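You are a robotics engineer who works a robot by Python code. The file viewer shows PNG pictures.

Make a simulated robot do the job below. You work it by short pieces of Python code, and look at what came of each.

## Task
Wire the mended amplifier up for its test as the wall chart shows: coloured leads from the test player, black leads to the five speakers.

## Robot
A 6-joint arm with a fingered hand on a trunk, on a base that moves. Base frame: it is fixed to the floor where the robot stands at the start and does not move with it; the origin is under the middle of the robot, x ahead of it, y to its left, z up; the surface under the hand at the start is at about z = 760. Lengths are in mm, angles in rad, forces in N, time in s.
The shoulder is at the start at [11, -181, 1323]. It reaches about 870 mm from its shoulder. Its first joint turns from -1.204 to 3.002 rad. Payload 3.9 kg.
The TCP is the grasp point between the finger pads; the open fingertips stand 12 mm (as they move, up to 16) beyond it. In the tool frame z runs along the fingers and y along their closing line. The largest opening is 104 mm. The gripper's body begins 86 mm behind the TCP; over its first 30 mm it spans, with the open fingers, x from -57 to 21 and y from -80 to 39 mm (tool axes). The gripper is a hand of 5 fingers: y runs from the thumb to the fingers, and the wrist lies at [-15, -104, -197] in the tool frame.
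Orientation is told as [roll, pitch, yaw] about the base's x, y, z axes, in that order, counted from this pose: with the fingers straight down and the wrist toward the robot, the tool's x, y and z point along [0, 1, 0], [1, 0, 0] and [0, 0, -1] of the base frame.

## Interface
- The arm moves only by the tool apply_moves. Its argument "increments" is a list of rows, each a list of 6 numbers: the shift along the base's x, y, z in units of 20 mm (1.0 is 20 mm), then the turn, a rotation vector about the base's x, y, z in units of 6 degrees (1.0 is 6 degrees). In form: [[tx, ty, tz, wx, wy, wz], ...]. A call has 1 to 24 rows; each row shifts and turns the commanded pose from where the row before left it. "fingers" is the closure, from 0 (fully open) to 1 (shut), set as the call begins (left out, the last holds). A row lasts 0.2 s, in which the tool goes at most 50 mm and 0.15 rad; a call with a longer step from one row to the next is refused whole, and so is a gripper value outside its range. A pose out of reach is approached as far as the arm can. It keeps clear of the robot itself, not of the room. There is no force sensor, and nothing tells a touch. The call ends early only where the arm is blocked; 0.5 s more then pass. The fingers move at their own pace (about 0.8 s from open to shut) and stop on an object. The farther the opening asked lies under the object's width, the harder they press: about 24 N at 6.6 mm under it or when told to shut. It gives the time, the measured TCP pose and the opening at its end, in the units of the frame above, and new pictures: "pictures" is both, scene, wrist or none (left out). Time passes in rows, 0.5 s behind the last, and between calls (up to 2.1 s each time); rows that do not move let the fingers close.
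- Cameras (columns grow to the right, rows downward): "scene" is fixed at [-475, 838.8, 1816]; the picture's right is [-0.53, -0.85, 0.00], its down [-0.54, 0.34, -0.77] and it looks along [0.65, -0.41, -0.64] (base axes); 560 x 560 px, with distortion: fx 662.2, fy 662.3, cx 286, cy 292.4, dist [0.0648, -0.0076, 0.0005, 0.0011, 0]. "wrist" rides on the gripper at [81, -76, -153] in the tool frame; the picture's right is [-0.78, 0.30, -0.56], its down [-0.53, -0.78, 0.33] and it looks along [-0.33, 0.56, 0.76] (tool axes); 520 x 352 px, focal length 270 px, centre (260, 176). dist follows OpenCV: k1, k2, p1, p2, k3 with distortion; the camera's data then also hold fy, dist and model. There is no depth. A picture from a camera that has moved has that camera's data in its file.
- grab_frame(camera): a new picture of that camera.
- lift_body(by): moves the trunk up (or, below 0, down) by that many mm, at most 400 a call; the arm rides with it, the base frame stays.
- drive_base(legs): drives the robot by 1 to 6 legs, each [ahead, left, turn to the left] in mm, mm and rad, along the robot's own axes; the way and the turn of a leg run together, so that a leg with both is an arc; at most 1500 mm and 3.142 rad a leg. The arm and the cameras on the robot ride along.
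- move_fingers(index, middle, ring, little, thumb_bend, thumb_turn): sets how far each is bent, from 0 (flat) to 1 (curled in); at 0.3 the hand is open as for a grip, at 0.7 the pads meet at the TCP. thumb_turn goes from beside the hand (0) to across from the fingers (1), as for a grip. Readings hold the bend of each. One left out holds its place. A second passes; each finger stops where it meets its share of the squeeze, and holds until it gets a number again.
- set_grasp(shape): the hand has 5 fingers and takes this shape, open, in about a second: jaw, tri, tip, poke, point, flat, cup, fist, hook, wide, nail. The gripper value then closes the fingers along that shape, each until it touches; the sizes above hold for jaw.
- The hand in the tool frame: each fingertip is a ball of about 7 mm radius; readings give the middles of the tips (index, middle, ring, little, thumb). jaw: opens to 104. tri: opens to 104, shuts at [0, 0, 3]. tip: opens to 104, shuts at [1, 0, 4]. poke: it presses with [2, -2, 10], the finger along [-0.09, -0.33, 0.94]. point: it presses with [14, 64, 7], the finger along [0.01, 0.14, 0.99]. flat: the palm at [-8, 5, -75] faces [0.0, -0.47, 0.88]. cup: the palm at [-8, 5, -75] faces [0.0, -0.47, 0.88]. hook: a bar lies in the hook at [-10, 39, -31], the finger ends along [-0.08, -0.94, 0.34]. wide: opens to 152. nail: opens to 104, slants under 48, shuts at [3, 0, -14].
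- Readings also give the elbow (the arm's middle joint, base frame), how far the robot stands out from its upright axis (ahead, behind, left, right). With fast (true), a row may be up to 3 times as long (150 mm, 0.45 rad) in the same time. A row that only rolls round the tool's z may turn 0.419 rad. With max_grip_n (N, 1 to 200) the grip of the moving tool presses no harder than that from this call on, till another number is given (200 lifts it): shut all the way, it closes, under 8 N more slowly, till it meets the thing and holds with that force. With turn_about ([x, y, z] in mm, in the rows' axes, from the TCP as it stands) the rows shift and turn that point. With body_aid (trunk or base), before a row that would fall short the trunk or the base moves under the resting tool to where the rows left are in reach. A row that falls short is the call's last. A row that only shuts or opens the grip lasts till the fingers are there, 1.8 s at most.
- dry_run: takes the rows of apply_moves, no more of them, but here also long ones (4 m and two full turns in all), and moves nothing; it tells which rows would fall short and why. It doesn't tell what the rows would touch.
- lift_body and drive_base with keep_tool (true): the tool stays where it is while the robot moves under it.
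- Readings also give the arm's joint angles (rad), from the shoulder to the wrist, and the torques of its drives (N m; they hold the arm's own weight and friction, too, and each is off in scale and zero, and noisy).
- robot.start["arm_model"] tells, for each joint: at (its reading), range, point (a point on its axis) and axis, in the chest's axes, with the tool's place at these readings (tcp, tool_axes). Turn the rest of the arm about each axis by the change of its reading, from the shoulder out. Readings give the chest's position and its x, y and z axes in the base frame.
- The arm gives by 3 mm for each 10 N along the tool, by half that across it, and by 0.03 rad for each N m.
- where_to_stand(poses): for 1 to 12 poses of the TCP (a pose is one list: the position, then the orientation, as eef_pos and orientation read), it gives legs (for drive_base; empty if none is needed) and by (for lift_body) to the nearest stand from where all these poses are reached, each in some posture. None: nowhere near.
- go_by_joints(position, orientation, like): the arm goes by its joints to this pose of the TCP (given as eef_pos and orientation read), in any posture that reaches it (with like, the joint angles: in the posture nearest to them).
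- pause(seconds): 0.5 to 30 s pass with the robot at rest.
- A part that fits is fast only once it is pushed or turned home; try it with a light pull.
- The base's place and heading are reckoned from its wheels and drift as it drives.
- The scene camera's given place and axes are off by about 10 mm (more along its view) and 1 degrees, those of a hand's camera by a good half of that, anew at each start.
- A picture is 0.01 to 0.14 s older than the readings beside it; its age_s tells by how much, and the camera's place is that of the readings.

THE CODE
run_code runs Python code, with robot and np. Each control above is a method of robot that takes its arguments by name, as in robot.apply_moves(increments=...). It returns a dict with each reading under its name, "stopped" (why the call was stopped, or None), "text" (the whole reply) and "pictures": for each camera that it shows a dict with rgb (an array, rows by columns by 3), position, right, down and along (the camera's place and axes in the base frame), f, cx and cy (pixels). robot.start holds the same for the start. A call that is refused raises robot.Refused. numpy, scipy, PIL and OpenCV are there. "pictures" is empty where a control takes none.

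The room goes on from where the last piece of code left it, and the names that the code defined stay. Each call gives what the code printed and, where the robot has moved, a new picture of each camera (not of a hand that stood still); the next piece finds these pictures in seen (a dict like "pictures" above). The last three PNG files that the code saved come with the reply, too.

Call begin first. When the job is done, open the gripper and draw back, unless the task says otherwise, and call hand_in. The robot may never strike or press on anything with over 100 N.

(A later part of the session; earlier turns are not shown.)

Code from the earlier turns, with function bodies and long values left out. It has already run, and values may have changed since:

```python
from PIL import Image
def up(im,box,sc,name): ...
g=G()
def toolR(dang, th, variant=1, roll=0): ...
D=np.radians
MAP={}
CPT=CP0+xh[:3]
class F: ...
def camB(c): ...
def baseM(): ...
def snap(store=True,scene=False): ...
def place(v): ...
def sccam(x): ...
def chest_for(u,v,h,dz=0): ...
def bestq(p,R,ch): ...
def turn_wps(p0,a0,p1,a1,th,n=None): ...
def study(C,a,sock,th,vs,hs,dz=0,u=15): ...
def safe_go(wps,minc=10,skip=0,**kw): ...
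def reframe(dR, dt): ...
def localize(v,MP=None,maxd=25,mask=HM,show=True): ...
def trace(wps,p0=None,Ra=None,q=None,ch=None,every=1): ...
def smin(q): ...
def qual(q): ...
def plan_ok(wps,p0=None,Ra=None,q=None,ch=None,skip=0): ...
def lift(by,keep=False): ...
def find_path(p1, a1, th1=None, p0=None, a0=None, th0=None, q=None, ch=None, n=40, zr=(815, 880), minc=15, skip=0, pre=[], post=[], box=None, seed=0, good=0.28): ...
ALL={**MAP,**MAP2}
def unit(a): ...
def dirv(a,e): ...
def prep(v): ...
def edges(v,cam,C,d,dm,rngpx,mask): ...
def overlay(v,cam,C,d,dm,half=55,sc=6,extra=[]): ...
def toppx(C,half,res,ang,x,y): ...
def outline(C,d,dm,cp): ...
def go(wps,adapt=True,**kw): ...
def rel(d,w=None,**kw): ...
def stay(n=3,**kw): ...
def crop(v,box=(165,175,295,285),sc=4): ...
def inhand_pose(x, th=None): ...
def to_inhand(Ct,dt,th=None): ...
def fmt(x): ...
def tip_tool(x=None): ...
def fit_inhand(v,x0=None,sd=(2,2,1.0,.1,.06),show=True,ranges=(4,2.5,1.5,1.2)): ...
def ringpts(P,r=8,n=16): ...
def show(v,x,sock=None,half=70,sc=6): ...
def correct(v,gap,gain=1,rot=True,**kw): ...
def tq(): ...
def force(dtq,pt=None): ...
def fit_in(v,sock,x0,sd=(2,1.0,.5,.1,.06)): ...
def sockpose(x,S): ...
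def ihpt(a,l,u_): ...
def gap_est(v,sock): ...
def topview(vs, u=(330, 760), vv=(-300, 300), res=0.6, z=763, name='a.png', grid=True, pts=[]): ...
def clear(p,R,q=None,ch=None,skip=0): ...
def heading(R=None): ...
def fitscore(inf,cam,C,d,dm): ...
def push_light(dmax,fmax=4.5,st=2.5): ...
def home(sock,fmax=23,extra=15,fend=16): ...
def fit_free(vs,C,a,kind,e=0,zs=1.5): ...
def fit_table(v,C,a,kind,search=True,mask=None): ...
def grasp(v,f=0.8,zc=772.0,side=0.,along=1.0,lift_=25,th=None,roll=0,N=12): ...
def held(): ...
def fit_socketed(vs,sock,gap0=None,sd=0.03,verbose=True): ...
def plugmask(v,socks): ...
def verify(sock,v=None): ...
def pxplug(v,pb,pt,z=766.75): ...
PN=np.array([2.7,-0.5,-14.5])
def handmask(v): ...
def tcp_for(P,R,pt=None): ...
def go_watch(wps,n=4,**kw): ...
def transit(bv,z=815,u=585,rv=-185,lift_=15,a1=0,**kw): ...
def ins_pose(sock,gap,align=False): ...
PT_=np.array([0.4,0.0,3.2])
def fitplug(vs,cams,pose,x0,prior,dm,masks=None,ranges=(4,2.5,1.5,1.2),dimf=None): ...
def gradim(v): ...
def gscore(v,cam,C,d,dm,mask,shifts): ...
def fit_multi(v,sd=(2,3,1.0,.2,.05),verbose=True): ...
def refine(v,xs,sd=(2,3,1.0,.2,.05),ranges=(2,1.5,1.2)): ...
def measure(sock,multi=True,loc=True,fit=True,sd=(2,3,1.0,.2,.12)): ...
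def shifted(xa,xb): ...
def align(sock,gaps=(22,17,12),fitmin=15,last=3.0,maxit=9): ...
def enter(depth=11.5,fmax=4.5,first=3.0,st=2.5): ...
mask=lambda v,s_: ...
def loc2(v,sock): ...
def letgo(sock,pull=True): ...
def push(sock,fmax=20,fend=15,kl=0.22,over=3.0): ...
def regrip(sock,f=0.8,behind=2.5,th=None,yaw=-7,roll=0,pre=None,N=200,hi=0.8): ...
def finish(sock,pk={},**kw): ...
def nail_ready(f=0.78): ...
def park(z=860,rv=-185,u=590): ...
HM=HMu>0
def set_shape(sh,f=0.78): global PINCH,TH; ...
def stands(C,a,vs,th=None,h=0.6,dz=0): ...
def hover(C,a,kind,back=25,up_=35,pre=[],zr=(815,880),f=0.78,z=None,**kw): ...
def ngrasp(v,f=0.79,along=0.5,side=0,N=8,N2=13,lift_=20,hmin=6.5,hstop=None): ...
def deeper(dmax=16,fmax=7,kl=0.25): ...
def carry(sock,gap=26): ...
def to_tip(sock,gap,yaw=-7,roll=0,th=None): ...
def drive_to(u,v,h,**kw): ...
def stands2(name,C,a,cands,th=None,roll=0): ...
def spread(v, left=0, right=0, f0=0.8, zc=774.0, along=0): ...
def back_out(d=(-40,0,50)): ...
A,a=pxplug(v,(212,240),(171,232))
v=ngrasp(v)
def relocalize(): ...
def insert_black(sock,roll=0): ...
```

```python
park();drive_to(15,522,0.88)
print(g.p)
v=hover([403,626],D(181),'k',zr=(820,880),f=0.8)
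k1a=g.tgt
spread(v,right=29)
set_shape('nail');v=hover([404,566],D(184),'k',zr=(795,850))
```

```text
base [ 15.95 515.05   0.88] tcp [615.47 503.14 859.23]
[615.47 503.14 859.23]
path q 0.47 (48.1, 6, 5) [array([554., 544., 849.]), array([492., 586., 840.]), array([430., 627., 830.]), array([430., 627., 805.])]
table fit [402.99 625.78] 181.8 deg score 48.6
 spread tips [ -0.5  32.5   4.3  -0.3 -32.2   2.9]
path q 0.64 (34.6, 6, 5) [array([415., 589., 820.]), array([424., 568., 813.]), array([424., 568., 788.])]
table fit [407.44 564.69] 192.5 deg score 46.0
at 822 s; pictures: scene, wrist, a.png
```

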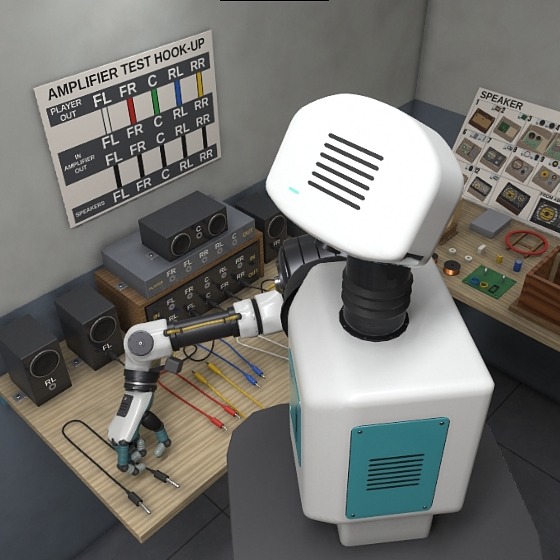

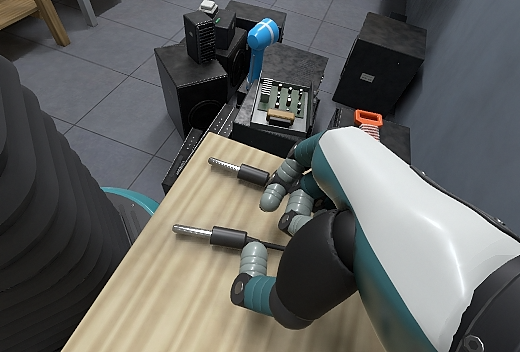

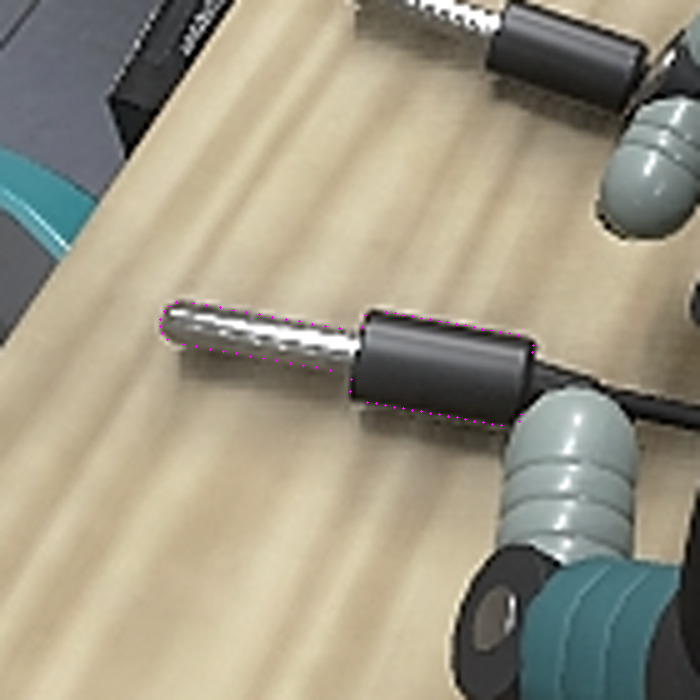

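```python
import inspect
print(g.tgt, g.done, baseM())
```

```text
(array([407.44, 564.69, 766.75]), np.float64(3.3602115344804004), 'k') {'S_RR': 'k', 'S_FR': 'k', 'OUT_C': 'k', 'OUT_FR': 'x', 'OUT_RR': 'x', 'S_FL': 'x', 'OUT_FL': 'x'} (np.float64(15.854030833980719), np.float64(515.0729165576881), np.float64(0.8820138409039726))
at 822 s; pictures: none, as the robot has not moved
```

```python
import types
fs={n:f for n,f in list(globals().items()) if isinstance(f,types.FunctionType)}
print(list(fs))
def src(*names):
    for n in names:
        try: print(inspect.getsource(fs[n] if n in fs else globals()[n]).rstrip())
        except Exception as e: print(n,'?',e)
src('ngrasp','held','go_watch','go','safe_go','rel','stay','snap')
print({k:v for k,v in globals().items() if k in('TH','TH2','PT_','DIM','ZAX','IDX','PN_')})
```

```text
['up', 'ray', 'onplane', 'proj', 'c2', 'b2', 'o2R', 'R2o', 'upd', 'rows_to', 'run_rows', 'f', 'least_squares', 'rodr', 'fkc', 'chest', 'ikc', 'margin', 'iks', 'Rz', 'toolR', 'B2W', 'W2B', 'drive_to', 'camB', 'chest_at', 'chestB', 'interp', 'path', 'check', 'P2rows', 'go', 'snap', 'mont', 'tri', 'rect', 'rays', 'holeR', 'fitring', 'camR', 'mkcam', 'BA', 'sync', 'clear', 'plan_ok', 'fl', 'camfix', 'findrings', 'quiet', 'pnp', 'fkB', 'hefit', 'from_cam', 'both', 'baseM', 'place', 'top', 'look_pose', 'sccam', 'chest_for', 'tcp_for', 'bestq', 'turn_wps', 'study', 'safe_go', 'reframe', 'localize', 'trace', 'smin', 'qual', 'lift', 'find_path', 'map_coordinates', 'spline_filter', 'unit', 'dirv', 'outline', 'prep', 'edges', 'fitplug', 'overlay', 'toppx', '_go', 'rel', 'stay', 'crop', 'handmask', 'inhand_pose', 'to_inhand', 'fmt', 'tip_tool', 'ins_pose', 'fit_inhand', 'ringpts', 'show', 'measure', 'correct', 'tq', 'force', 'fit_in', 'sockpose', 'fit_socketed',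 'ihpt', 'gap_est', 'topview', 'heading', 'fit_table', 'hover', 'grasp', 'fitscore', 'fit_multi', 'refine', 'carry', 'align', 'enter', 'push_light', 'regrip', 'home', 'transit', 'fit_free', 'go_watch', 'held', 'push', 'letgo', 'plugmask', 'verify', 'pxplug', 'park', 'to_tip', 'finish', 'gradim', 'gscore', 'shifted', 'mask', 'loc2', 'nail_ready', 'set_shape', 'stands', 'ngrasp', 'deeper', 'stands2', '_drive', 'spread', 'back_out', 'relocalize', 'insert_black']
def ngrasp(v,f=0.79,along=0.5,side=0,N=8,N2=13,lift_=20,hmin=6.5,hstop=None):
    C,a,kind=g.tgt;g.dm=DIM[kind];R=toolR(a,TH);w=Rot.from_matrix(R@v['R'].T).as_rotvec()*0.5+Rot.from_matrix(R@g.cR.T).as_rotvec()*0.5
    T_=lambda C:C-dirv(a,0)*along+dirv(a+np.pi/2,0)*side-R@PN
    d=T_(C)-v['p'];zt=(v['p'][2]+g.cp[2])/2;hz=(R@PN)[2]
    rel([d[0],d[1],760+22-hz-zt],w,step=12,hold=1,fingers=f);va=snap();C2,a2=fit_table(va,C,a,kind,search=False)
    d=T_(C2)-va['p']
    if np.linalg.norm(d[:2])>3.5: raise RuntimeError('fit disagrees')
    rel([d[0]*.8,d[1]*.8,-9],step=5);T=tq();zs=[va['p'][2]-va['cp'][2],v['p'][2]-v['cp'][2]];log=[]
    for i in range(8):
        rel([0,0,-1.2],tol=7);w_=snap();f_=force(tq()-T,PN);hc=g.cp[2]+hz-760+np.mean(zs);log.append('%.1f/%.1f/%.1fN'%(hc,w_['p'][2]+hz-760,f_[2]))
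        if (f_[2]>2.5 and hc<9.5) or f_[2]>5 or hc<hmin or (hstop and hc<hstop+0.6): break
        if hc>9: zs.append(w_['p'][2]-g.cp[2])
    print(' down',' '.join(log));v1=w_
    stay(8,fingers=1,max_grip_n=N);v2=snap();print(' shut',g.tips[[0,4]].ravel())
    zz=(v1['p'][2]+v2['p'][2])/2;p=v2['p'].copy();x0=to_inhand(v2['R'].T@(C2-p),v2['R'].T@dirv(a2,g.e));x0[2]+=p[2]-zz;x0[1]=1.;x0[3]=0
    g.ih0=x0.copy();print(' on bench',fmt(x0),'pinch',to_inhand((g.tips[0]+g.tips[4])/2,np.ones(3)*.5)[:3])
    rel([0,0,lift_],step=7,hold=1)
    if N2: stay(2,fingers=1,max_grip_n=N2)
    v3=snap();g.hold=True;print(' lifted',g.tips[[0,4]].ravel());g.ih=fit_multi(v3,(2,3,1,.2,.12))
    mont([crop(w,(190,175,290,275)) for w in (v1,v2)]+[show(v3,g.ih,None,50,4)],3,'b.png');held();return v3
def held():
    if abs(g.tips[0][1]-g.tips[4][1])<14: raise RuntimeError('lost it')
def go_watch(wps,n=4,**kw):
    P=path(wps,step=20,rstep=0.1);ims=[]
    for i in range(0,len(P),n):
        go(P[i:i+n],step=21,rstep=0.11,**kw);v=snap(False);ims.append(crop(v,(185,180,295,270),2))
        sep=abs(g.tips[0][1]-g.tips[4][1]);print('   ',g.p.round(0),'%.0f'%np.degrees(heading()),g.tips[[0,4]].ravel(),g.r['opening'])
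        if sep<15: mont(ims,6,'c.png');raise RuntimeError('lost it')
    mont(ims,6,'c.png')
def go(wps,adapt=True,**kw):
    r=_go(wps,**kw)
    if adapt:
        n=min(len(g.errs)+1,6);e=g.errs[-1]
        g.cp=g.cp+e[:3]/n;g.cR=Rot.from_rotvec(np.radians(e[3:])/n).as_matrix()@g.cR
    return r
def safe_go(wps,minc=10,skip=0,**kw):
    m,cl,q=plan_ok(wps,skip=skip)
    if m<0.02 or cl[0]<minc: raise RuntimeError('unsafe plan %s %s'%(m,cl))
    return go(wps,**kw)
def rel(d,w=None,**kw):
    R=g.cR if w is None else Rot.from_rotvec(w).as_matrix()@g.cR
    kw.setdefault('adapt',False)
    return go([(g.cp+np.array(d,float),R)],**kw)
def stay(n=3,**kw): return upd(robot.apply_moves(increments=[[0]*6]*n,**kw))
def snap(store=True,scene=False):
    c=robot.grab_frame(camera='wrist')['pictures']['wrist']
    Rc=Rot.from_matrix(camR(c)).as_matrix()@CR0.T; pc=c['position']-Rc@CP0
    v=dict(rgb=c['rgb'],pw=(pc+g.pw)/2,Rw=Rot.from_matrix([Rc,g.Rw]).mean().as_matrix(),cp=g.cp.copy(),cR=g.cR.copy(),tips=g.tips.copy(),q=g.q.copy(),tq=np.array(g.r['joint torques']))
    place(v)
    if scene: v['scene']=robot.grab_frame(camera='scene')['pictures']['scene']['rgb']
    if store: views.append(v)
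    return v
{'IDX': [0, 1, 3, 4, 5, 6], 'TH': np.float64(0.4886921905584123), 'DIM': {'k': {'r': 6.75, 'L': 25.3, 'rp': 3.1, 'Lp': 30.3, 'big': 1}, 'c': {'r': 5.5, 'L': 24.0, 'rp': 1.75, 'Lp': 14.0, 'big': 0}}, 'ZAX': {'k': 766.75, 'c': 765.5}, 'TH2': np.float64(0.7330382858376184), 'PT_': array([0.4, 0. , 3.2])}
at 822 s; pictures: none, as the robot has not moved
```

```python
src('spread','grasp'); v=ngrasp(v)
```

```text
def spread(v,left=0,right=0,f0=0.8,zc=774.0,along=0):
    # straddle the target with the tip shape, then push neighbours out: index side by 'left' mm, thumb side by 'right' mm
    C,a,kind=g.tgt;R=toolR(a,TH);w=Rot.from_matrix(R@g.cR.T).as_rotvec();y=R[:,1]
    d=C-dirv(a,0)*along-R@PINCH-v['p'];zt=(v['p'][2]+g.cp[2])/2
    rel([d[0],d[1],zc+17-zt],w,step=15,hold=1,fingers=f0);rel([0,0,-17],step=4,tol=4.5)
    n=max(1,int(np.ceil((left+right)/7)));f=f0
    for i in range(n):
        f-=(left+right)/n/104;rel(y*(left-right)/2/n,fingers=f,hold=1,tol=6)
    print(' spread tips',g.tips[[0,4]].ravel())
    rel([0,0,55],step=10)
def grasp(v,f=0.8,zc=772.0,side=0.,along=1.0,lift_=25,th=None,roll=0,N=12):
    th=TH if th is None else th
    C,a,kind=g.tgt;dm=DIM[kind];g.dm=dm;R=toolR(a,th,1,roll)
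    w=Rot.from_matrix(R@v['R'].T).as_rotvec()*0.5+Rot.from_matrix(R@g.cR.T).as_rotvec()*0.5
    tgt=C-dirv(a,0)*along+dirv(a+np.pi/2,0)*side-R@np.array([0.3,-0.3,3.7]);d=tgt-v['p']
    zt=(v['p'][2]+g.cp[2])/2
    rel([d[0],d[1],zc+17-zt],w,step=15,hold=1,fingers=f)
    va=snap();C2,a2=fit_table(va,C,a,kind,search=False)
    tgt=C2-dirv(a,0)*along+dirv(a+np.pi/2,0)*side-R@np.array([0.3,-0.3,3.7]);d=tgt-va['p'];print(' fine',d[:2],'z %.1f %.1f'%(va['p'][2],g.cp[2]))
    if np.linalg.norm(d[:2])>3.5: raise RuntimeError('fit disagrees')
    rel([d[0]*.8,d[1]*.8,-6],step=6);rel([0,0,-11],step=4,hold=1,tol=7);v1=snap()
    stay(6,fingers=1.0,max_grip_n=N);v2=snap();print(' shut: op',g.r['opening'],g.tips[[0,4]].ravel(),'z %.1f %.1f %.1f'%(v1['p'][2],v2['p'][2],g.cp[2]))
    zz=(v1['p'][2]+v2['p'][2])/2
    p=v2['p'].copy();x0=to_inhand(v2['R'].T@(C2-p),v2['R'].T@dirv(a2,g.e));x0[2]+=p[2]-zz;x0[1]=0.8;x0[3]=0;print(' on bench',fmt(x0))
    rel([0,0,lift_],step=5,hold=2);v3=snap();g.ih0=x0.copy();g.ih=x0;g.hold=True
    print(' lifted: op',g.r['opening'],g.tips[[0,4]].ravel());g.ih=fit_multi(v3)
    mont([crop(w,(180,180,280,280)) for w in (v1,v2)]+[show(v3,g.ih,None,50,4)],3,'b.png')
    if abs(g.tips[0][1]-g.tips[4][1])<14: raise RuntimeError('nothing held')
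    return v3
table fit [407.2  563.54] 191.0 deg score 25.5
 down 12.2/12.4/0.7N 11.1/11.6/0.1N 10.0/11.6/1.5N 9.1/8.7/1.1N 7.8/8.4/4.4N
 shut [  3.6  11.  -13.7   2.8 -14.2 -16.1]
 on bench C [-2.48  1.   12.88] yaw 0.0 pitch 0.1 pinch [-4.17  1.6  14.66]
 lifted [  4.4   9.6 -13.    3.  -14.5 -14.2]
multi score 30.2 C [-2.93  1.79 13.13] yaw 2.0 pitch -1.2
at 830 s; pictures: scene, wrist, b.png
```

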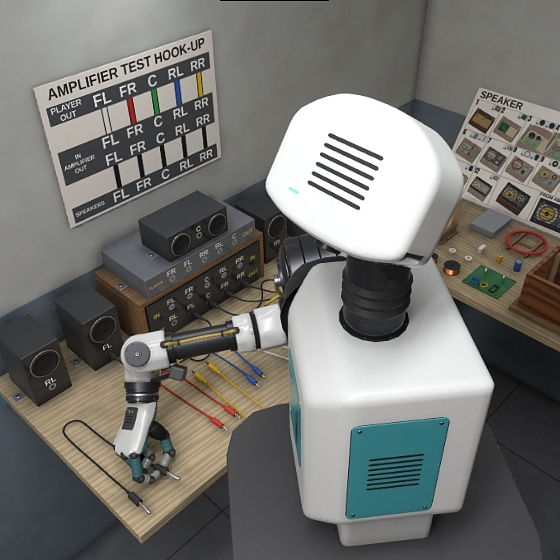

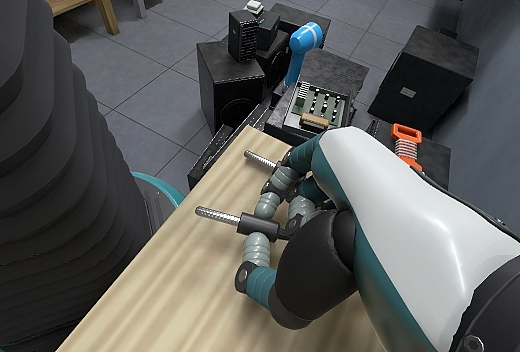

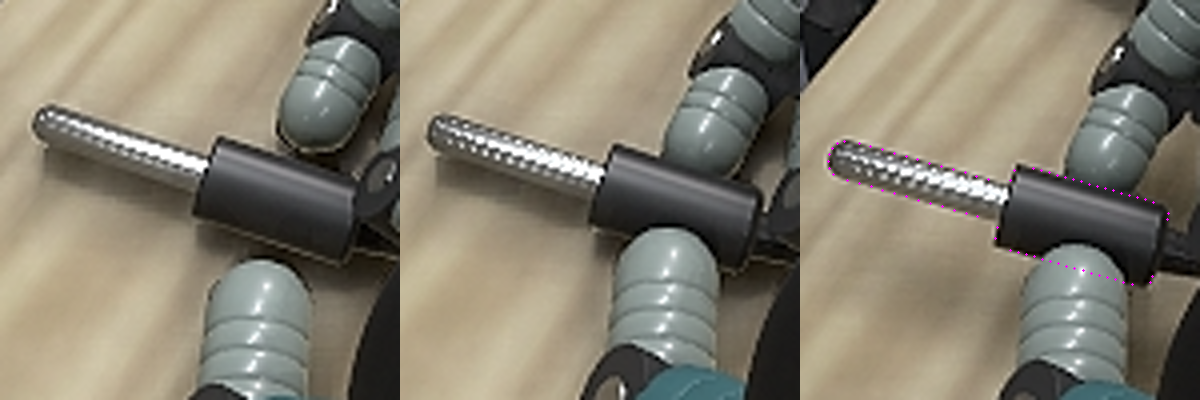

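```python
transit(None,u=610,rv=575-baseM()[1],z=805)
sc=robot.grab_frame(camera='scene')['pictures']['scene']['rgb']
Image.fromarray(sc[300:560,0:260]).resize((780,780),Image.BICUBIC).save('a.png')
```

```text
path q 0.15 (34.8, 6, 5) [array([404., 563., 788.]), array([456., 566., 795.]), array([507., 569., 796.]), array([559., 572., 801.]), array([610., 575., 805.])]
    [422. 564. 792.] 176 [  4.4   9.6 -13.    3.  -14.5 -14.2] 8.0
    [444. 566. 794.] 155 [  4.4   9.6 -13.    2.6 -12.7 -15.1] 8.0
    [468. 567. 796.] 134 [  4.4   9.6 -13.    2.6 -12.7 -15.1] 8.0
    [490. 567. 796.] 112 [  3.3  10.1 -14.1   4.2 -13.5 -14.6] 8.6
    [513. 570. 798.] 91 [  3.3  10.1 -14.1   4.2 -13.5 -14.6] 8.6
    [534. 570. 797.] 70 [  3.3  10.1 -14.1   4.2 -13.5 -14.6] 8.6
    [559. 574. 802.] 48 [  3.3  10.1 -14.1   4.2 -13.5 -14.6] 8.7
    [582. 574. 802.] 27 [  3.5  10.2 -15.    2.4 -14.2 -15. ] 8.1
    [605. 576. 805.] 5 [  3.5  10.2 -15.    2.4 -14.2 -15. ] 8.1
    [611. 576. 804.] -0 [  3.5  10.2 -15.    2.4 -14.2 -15. ] 8.1
at 844 s; pictures: scene, wrist, c.png, a.png
```

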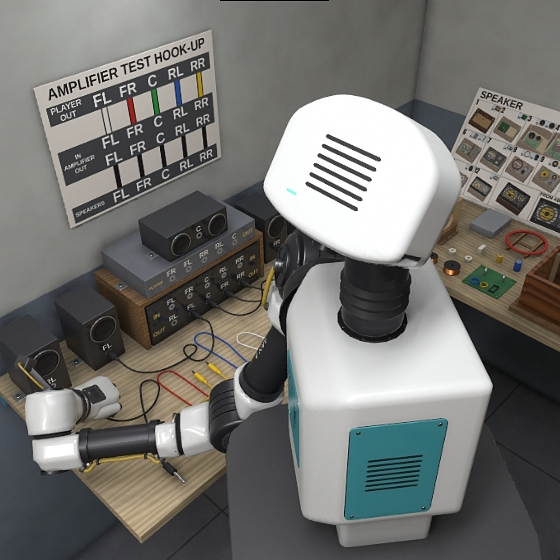

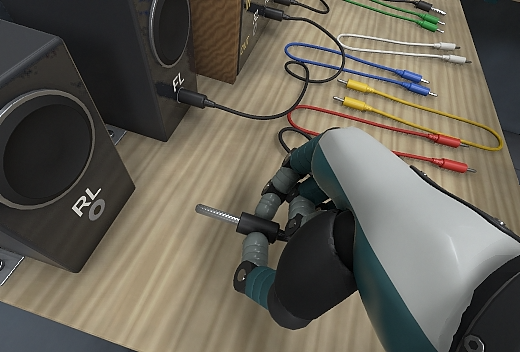

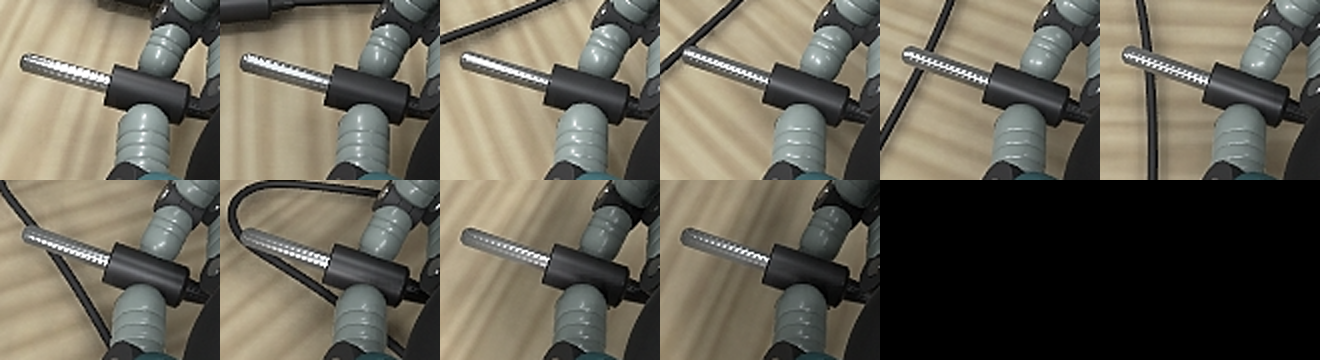

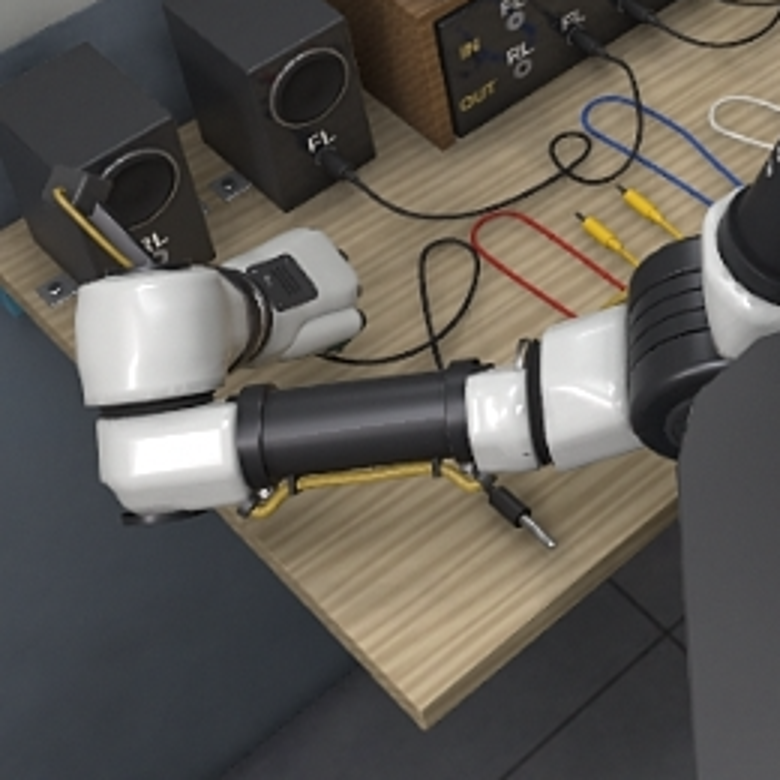

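```python
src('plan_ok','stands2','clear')
F.obs=[];stay(2);v=snap();g.ih=fit_multi(v,(2,3,1,.2,.12));localize(v,{'S_RL':ALL['S_RL']})
for r in (0,10,15,20,25):
    g.roll=D(r);p,R=ins_pose('S_RL',26,True);p2,_=ins_pose('S_RL',-18,True)
    print(r,p.round(0),plan_ok([(p,R),(p2,R)],skip=2)[:2])
```

```text
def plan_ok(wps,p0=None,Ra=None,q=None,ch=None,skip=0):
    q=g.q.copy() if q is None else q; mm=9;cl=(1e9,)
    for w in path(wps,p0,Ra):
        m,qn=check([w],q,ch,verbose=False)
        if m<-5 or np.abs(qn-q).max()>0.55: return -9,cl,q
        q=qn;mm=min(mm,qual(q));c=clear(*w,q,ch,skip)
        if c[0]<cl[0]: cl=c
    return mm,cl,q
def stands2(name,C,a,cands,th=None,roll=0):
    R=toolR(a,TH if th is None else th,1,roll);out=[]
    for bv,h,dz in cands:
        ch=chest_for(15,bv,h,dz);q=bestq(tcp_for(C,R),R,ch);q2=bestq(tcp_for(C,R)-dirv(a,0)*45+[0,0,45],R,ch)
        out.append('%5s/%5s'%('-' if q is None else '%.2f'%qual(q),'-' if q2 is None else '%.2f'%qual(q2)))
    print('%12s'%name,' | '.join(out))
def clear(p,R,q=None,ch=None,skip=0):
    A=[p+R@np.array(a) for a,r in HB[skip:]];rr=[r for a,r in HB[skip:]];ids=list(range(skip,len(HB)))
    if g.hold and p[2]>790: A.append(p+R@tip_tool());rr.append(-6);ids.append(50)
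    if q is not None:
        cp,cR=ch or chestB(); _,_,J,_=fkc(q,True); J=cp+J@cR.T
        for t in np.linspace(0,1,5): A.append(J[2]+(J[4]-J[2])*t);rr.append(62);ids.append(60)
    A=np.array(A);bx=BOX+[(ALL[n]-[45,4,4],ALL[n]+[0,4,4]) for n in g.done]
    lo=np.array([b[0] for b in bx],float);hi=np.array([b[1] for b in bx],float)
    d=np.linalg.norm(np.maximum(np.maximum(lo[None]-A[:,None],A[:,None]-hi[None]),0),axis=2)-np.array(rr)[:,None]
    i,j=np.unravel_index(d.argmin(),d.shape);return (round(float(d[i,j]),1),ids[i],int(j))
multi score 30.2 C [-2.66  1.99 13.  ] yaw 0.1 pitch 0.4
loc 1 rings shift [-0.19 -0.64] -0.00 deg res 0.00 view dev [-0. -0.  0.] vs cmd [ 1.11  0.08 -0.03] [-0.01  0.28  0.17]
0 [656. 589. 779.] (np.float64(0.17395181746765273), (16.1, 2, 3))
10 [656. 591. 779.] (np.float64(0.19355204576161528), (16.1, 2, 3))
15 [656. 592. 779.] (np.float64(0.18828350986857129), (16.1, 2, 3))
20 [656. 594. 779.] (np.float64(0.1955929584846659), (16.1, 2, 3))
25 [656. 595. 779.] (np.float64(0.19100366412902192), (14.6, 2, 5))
at 844 s; pictures: scene, wrist
```

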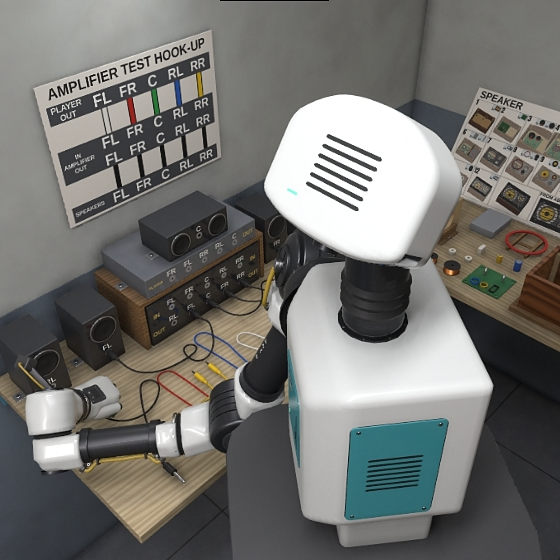

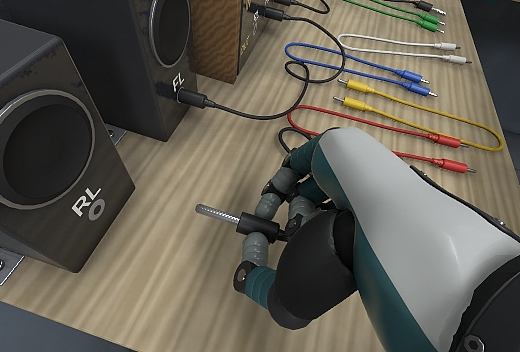

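```python
g.roll=D(15);carry('S_RL');v=align('S_RL')
```

```text
C [-2.94  1.99 13.05] yaw 1.4 pitch -0.7 tipz 12.5 sc 30 | rings 1 0.00 tip-sock [-25.13   1.06  -0.63] dir 1.6 -0.8
C [-2.95  2.02 13.13] yaw 1.4 pitch -0.7 tipz 12.6 sc 30 | rings 1 0.00 tip-sock [-17.27   0.     0.75] dir 1.7 -0.8
C [-2.94  1.98 13.08] yaw 1.4 pitch -0.8 tipz 12.5 sc 31 | rings 1 0.00 tip-sock [-12.82  -0.18   0.21] dir 1.8 -0.9
 last check: shift 0.1 px score 30
at 848 s; pictures: scene, wrist, a.png
```

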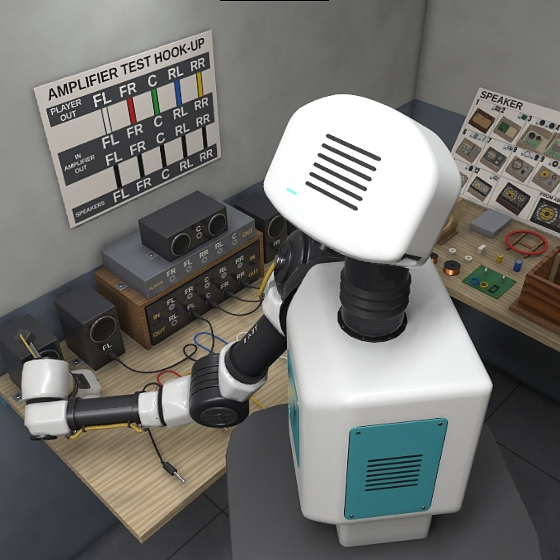

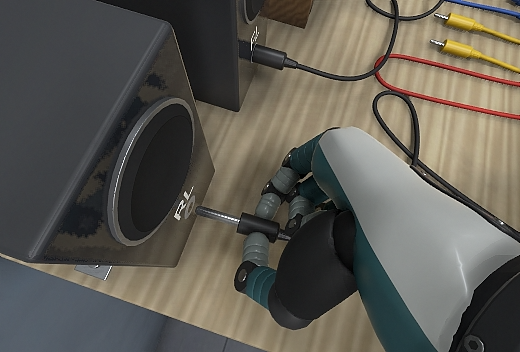

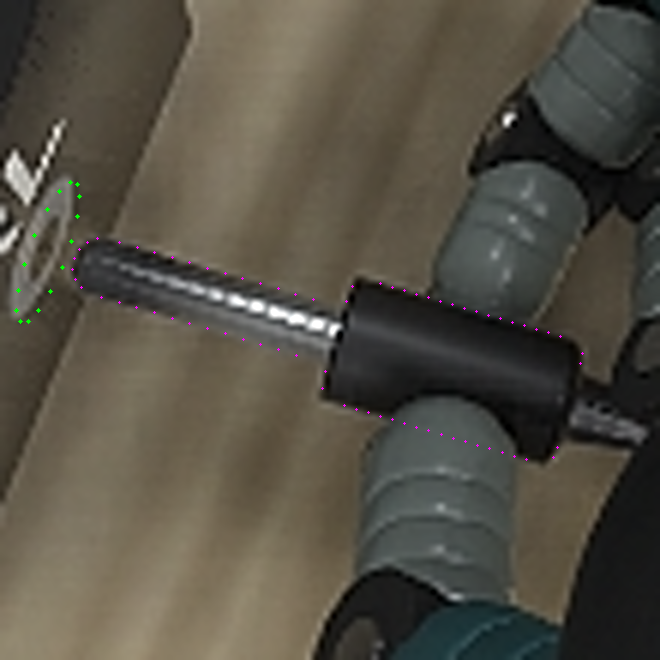

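```python
f=enter(depth=8)
if np.linalg.norm(f)<4.5: deeper()
```

```text
depth 3.0 F [ 0.04 -0.11  0.19] p-cmd [-0.96  0.3  -1.34]
 depth 5.5 F [-0.63 -0.12  0.63] p-cmd [-0.5   0.22  0.3 ]
 depth 8.0 F [-0.4  -0.4   0.17] p-cmd [-0.63  0.58 -0.74]
 deeper 10.0/0.6N 12.0/3.5N 14.0/4.3N 16.0/4.8N 18.0/4.7N lat [-0.27  0.57] depth ~16.2
at 854 s; pictures: scene, wrist, b.png
```

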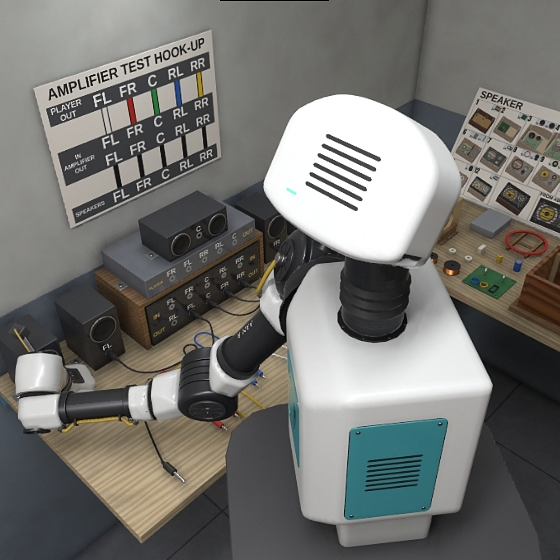

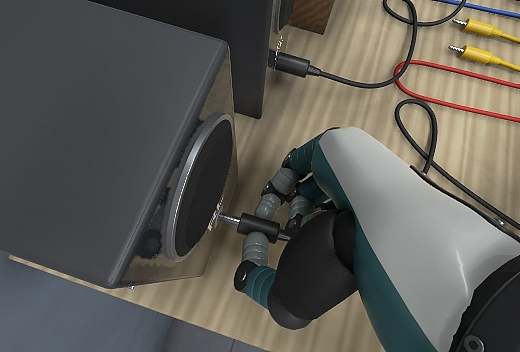

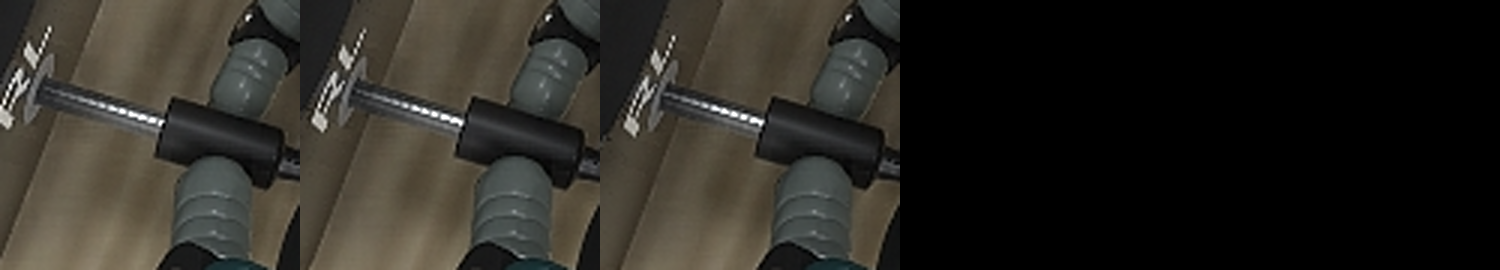

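```python
S=ALL['S_RL']
for th in (33,37,42):
    for roll in (0,5,10,15,20):
        R=toolR(D(-7),D(th),1,D(roll));R2=toolR(D(-7),D(th),1,D(roll+25))
        p=S-[14.5+12.6+3+14,0,-14]-R@PT_;pe=S-[12.6+2.5-8,0,0]-R@PT_
        m,cl,q=plan_ok([(g.cp+[-50,0,52],g.cR),(p+[-15,0,15],R),(p,R),(p+[-4,0,7],R2),(p,R),(pe-[22,0,0],R),(pe,R)],skip=2)
        print(th,roll,'%.2f'%m,cl,'%.2f'%qual(q))
```

```text
33 0 0.15 (6.0, 50, 3) 0.15
33 5 0.15 (6.0, 50, 3) 0.19
33 10 0.11 (5.9, 7, 3) 0.21
33 15 0.07 (6.0, 50, 3) 0.21
33 20 0.02 (6.0, 50, 3) 0.20
37 0 0.08 (6.0, 50, 3) 0.08
37 5 0.09 (6.0, 50, 3) 0.12
37 10 0.05 (6.0, 50, 3) 0.13
37 15 0.01 (6.0, 50, 3) 0.14
37 20 -0.03 (6.0, 50, 3) 0.13
42 0 -0.01 (6.0, 50, 3) -0.01
42 5 0.01 (6.0, 50, 3) 0.02
42 10 -0.02 (6.0, 50, 3) 0.04
42 15 -0.07 (6.0, 50, 3) 0.04
42 20 -0.11 (6.0, 50, 3) 0.03
at 854 s; pictures: none, as the robot has not moved
```

```python
to_tip('S_RL',14.5,th=D(34),roll=D(5))
x=finish('S_RL',N=20,th=D(34),roll=D(5))
```

```text
no rings
no rings
gap 14.7 yaw 1.4 pitch 0.8 [ 0.01 -0.19 -0.46] score 72 next best 54 at 9.2
no rings
 before closing, error [-0.08 -0.79  0.35]
 regrip sep 22.7 [  0.8   9.7   4.5  -0.4 -13.    1.9] [ 0.87  0.46 -0.8 ]
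  push adv:moved/F 4:0.2/5N 6:3.4/8N 8:3.3/11N 10:3.7/13N 12:4.9/15N 14:5.0/16N 16:10.1/13N 18:12.6/14N 20:14.4/12N 22:15.5/14N 24:15.7/16N 26:17.3/17N 27:19.7/14N 29:20.2/17N lat [0.58 0.43] F [-17.32  -0.07   1.17] [  1.4  10.6   4.4  -4.2 -10.    0.5]
  pull [ 3.26  1.36 -6.13]
no rings
gap -0.2 yaw 0.0 pitch 0.0 [ 0.   -0.34  0.26] score 29 next best 23 at 4.5
 GAP S_RL -0.25 [ 0.76 -0.24] [ 0.   -0.16  0.06]
DONE S_RL
at 888 s; pictures: scene, wrist, c.png
```

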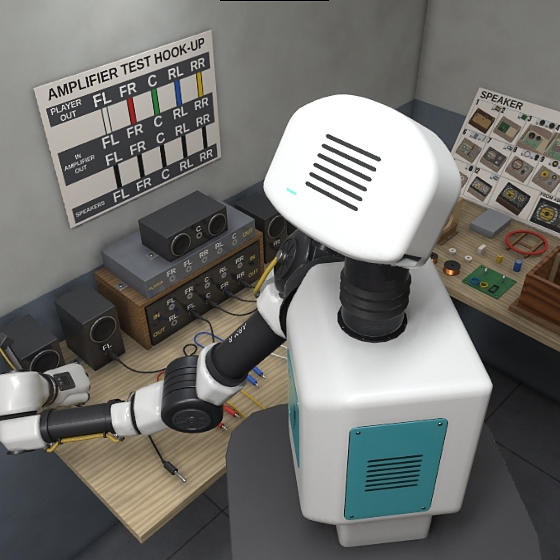

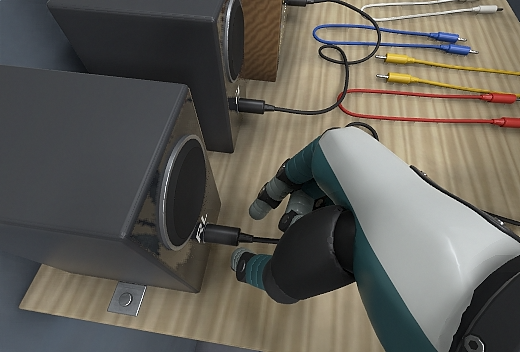

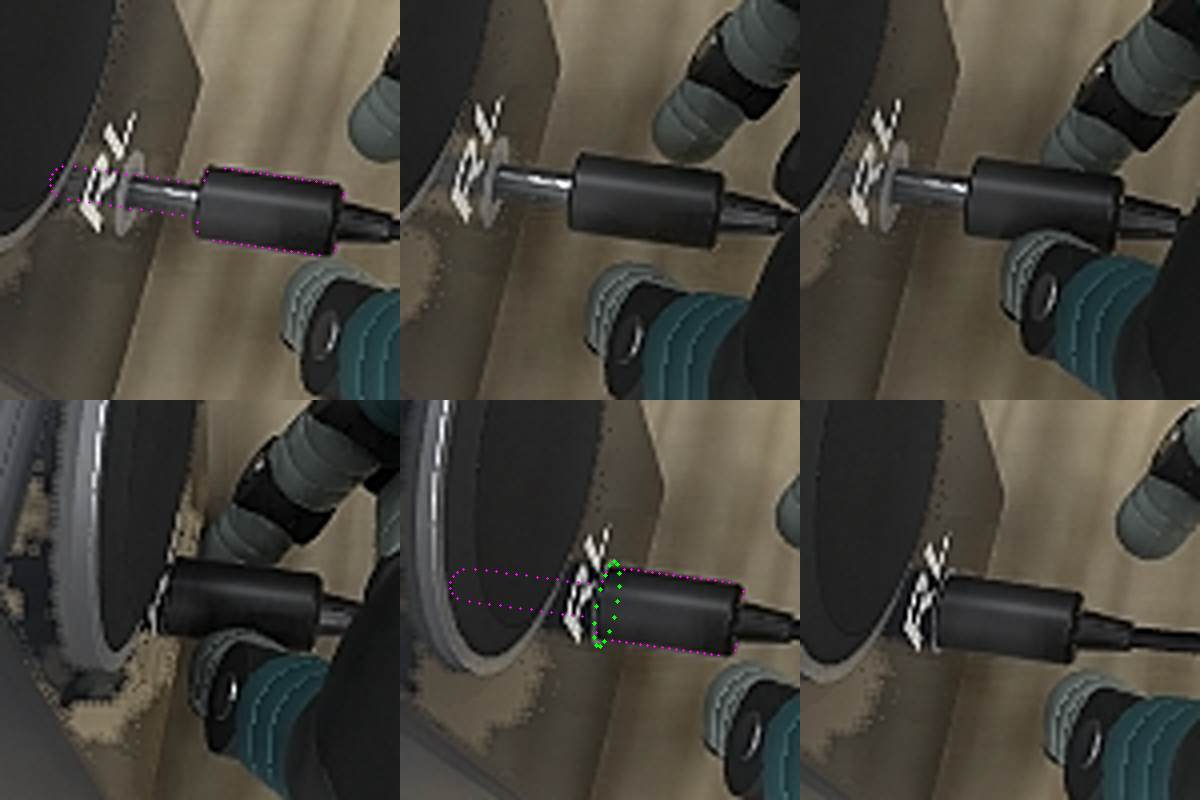

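```python
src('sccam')
back_out((-45,-10,45))
sc=robot.grab_frame(camera='scene')['pictures']['scene']['rgb']
Image.fromarray(sc[400:520,100:220]).resize((720,720),Image.BICUBIC).save('b.png')
```

```text
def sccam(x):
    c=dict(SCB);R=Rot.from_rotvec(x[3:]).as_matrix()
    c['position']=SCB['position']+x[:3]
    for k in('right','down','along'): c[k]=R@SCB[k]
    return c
at 889 s; pictures: scene, wrist, b.png
```

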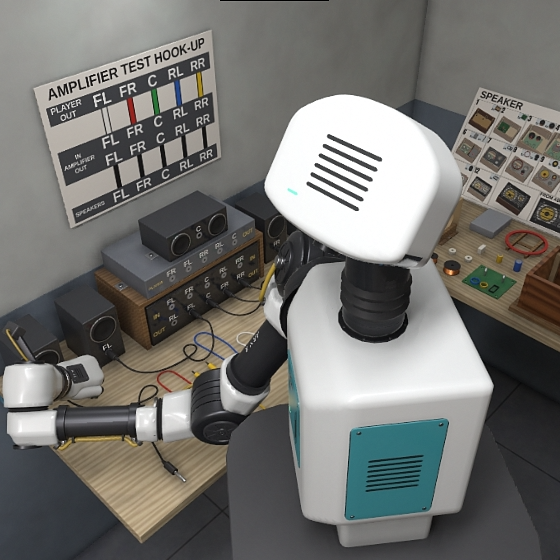

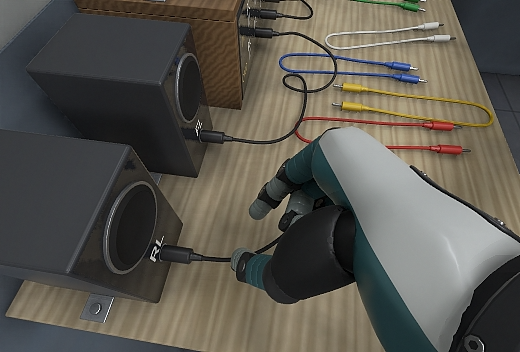

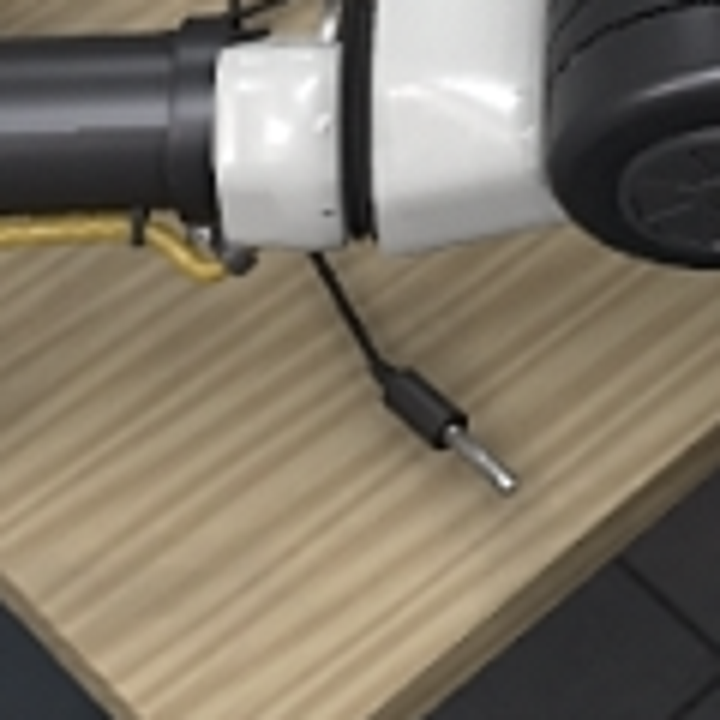

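```python
back_out((-30,0,30))
set_shape('nail')
v=hover((410,558),D(188),'k')
```

```text
path q 0.14 (34.6, 6, 5) [array([566., 576., 868.]), array([521., 571., 850.]), array([475., 566., 831.]), array([430., 561., 813.]), array([430., 561., 788.])]
table fit [407.22 556.01] 181.1 deg score 18.6
at 901 s; pictures: scene, wrist, a.png
```

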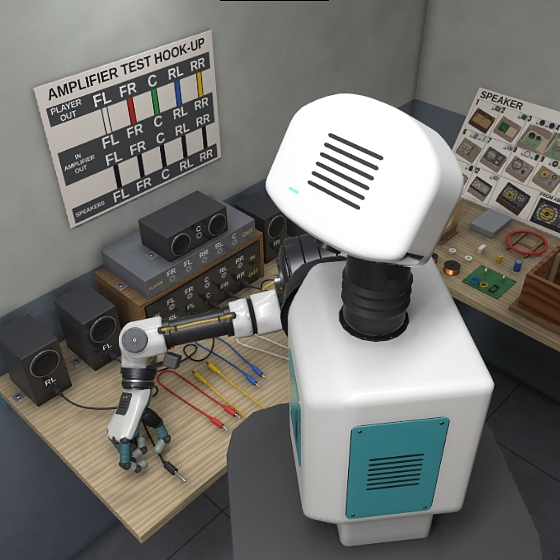

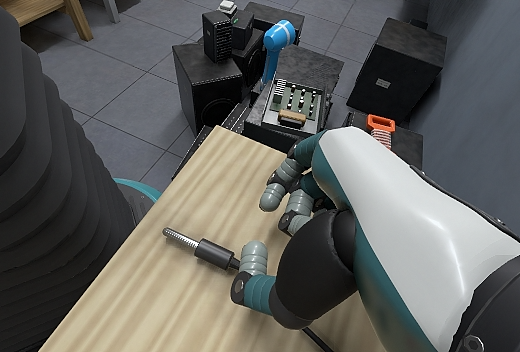

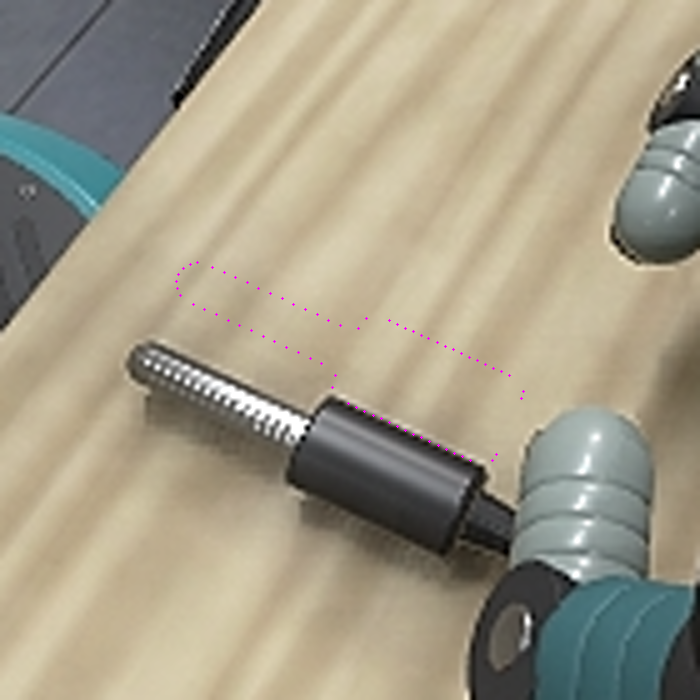

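```python
C,a=pxplug(v,(213,254),(166,232));C,a=fit_table(v,C,a,'k')
v=hover(C,a,'k');v=ngrasp(v)
```

```text
[407.49 541.36 766.75] 181.30733766613673
table fit [408.18 541.91] 181.2 deg score 53.3
path q 0.64 (34.6, 6, 5) [array([429., 552., 815.]), array([429., 543., 813.]), array([429., 543., 788.])]
table fit [408.52 541.36] 181.4 deg score 41.1
table fit [408.82 541.43] 181.3 deg score 30.8
 down 11.9/11.3/0.7N 10.5/10.5/0.4N 9.3/10.3/0.3N 8.3/9.0/0.6N 7.1/8.8/3.5N
 shut [  3.5  11.  -14.    3.  -14.  -15.4]
 on bench C [-3.61  1.   12.09] yaw 0.0 pitch -0.2 pinch [-4.03  1.5  14.51]
 lifted [  2.6  10.6 -13.4   2.5 -13.3 -16.2]
multi score 27.6 C [-2.64  1.28 12.85] yaw -3.1 pitch -1.3
at 911 s; pictures: scene, wrist, a.png, b.png
```

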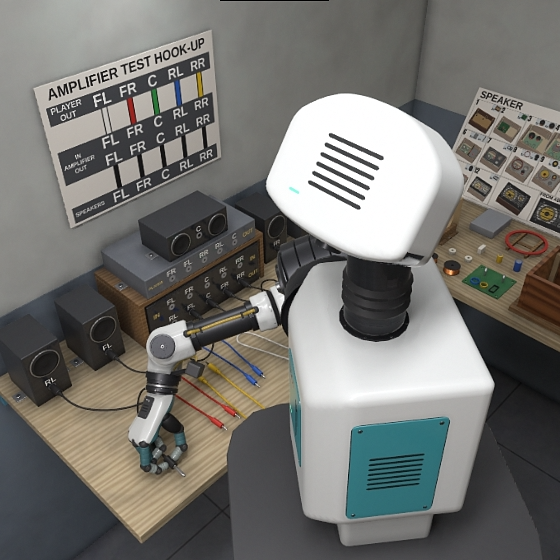

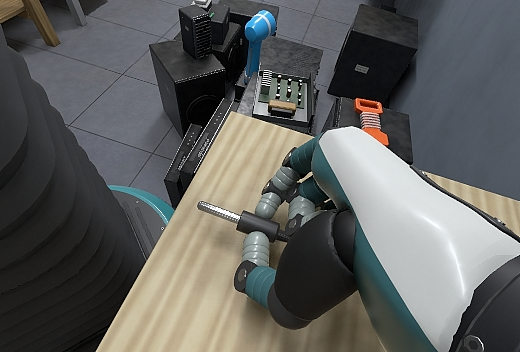

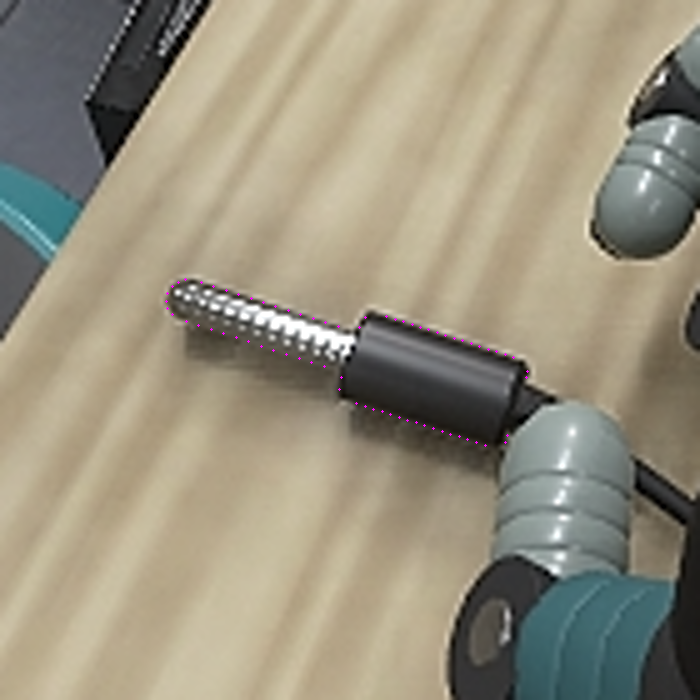

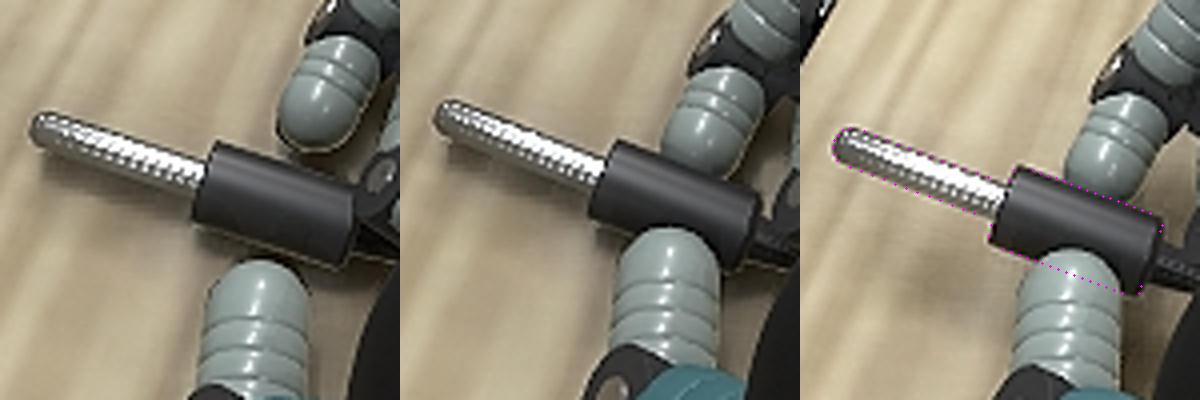

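```python
transit(None,u=605,rv=500-baseM()[1],z=805)
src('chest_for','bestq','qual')
S=ALL['OUT_RL']
for bv,h in ((515,.88),(490,.6),(490,.75),(450,.6)):
    ch=chest_for(15,bv,h,0);o=[]
    for th,pt,yaw,roll in ((28,PN,0,5),(42,PT_,-7,0),(42,PT_,-7,25)):
        R=toolR(D(yaw),D(th),1,D(roll));q=bestq(S-[15,0,0]-R@pt,R,ch);o.append(None if q is None else round(qual(q),2))
    print(bv,h,o)
```

```text
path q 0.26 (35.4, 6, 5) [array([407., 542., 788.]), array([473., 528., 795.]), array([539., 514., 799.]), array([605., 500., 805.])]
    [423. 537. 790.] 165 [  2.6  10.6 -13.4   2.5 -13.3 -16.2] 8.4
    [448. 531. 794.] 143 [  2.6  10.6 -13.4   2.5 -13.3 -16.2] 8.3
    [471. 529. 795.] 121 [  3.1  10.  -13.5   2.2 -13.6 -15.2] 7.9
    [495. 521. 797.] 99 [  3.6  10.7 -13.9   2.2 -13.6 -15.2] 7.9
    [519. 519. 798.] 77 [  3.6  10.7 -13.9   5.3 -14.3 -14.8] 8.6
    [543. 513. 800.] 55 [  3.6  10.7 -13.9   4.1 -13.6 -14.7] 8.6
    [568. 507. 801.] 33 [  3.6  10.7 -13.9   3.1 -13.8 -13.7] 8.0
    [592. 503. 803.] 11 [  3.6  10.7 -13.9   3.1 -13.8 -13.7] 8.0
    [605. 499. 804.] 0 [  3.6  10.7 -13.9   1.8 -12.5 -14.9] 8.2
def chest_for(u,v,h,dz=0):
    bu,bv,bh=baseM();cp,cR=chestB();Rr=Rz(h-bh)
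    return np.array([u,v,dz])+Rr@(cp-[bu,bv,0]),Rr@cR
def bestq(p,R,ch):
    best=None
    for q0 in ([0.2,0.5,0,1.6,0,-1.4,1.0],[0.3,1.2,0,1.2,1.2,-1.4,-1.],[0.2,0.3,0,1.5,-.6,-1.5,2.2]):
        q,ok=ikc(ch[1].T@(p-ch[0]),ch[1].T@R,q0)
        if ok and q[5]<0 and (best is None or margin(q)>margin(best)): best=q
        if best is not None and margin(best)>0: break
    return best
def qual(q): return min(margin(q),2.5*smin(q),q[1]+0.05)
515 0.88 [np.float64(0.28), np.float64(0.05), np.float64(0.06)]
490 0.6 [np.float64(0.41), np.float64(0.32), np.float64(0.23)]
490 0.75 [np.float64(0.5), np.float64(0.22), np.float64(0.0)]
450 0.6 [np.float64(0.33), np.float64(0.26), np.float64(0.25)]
at 922 s; pictures: scene, wrist, c.png
```

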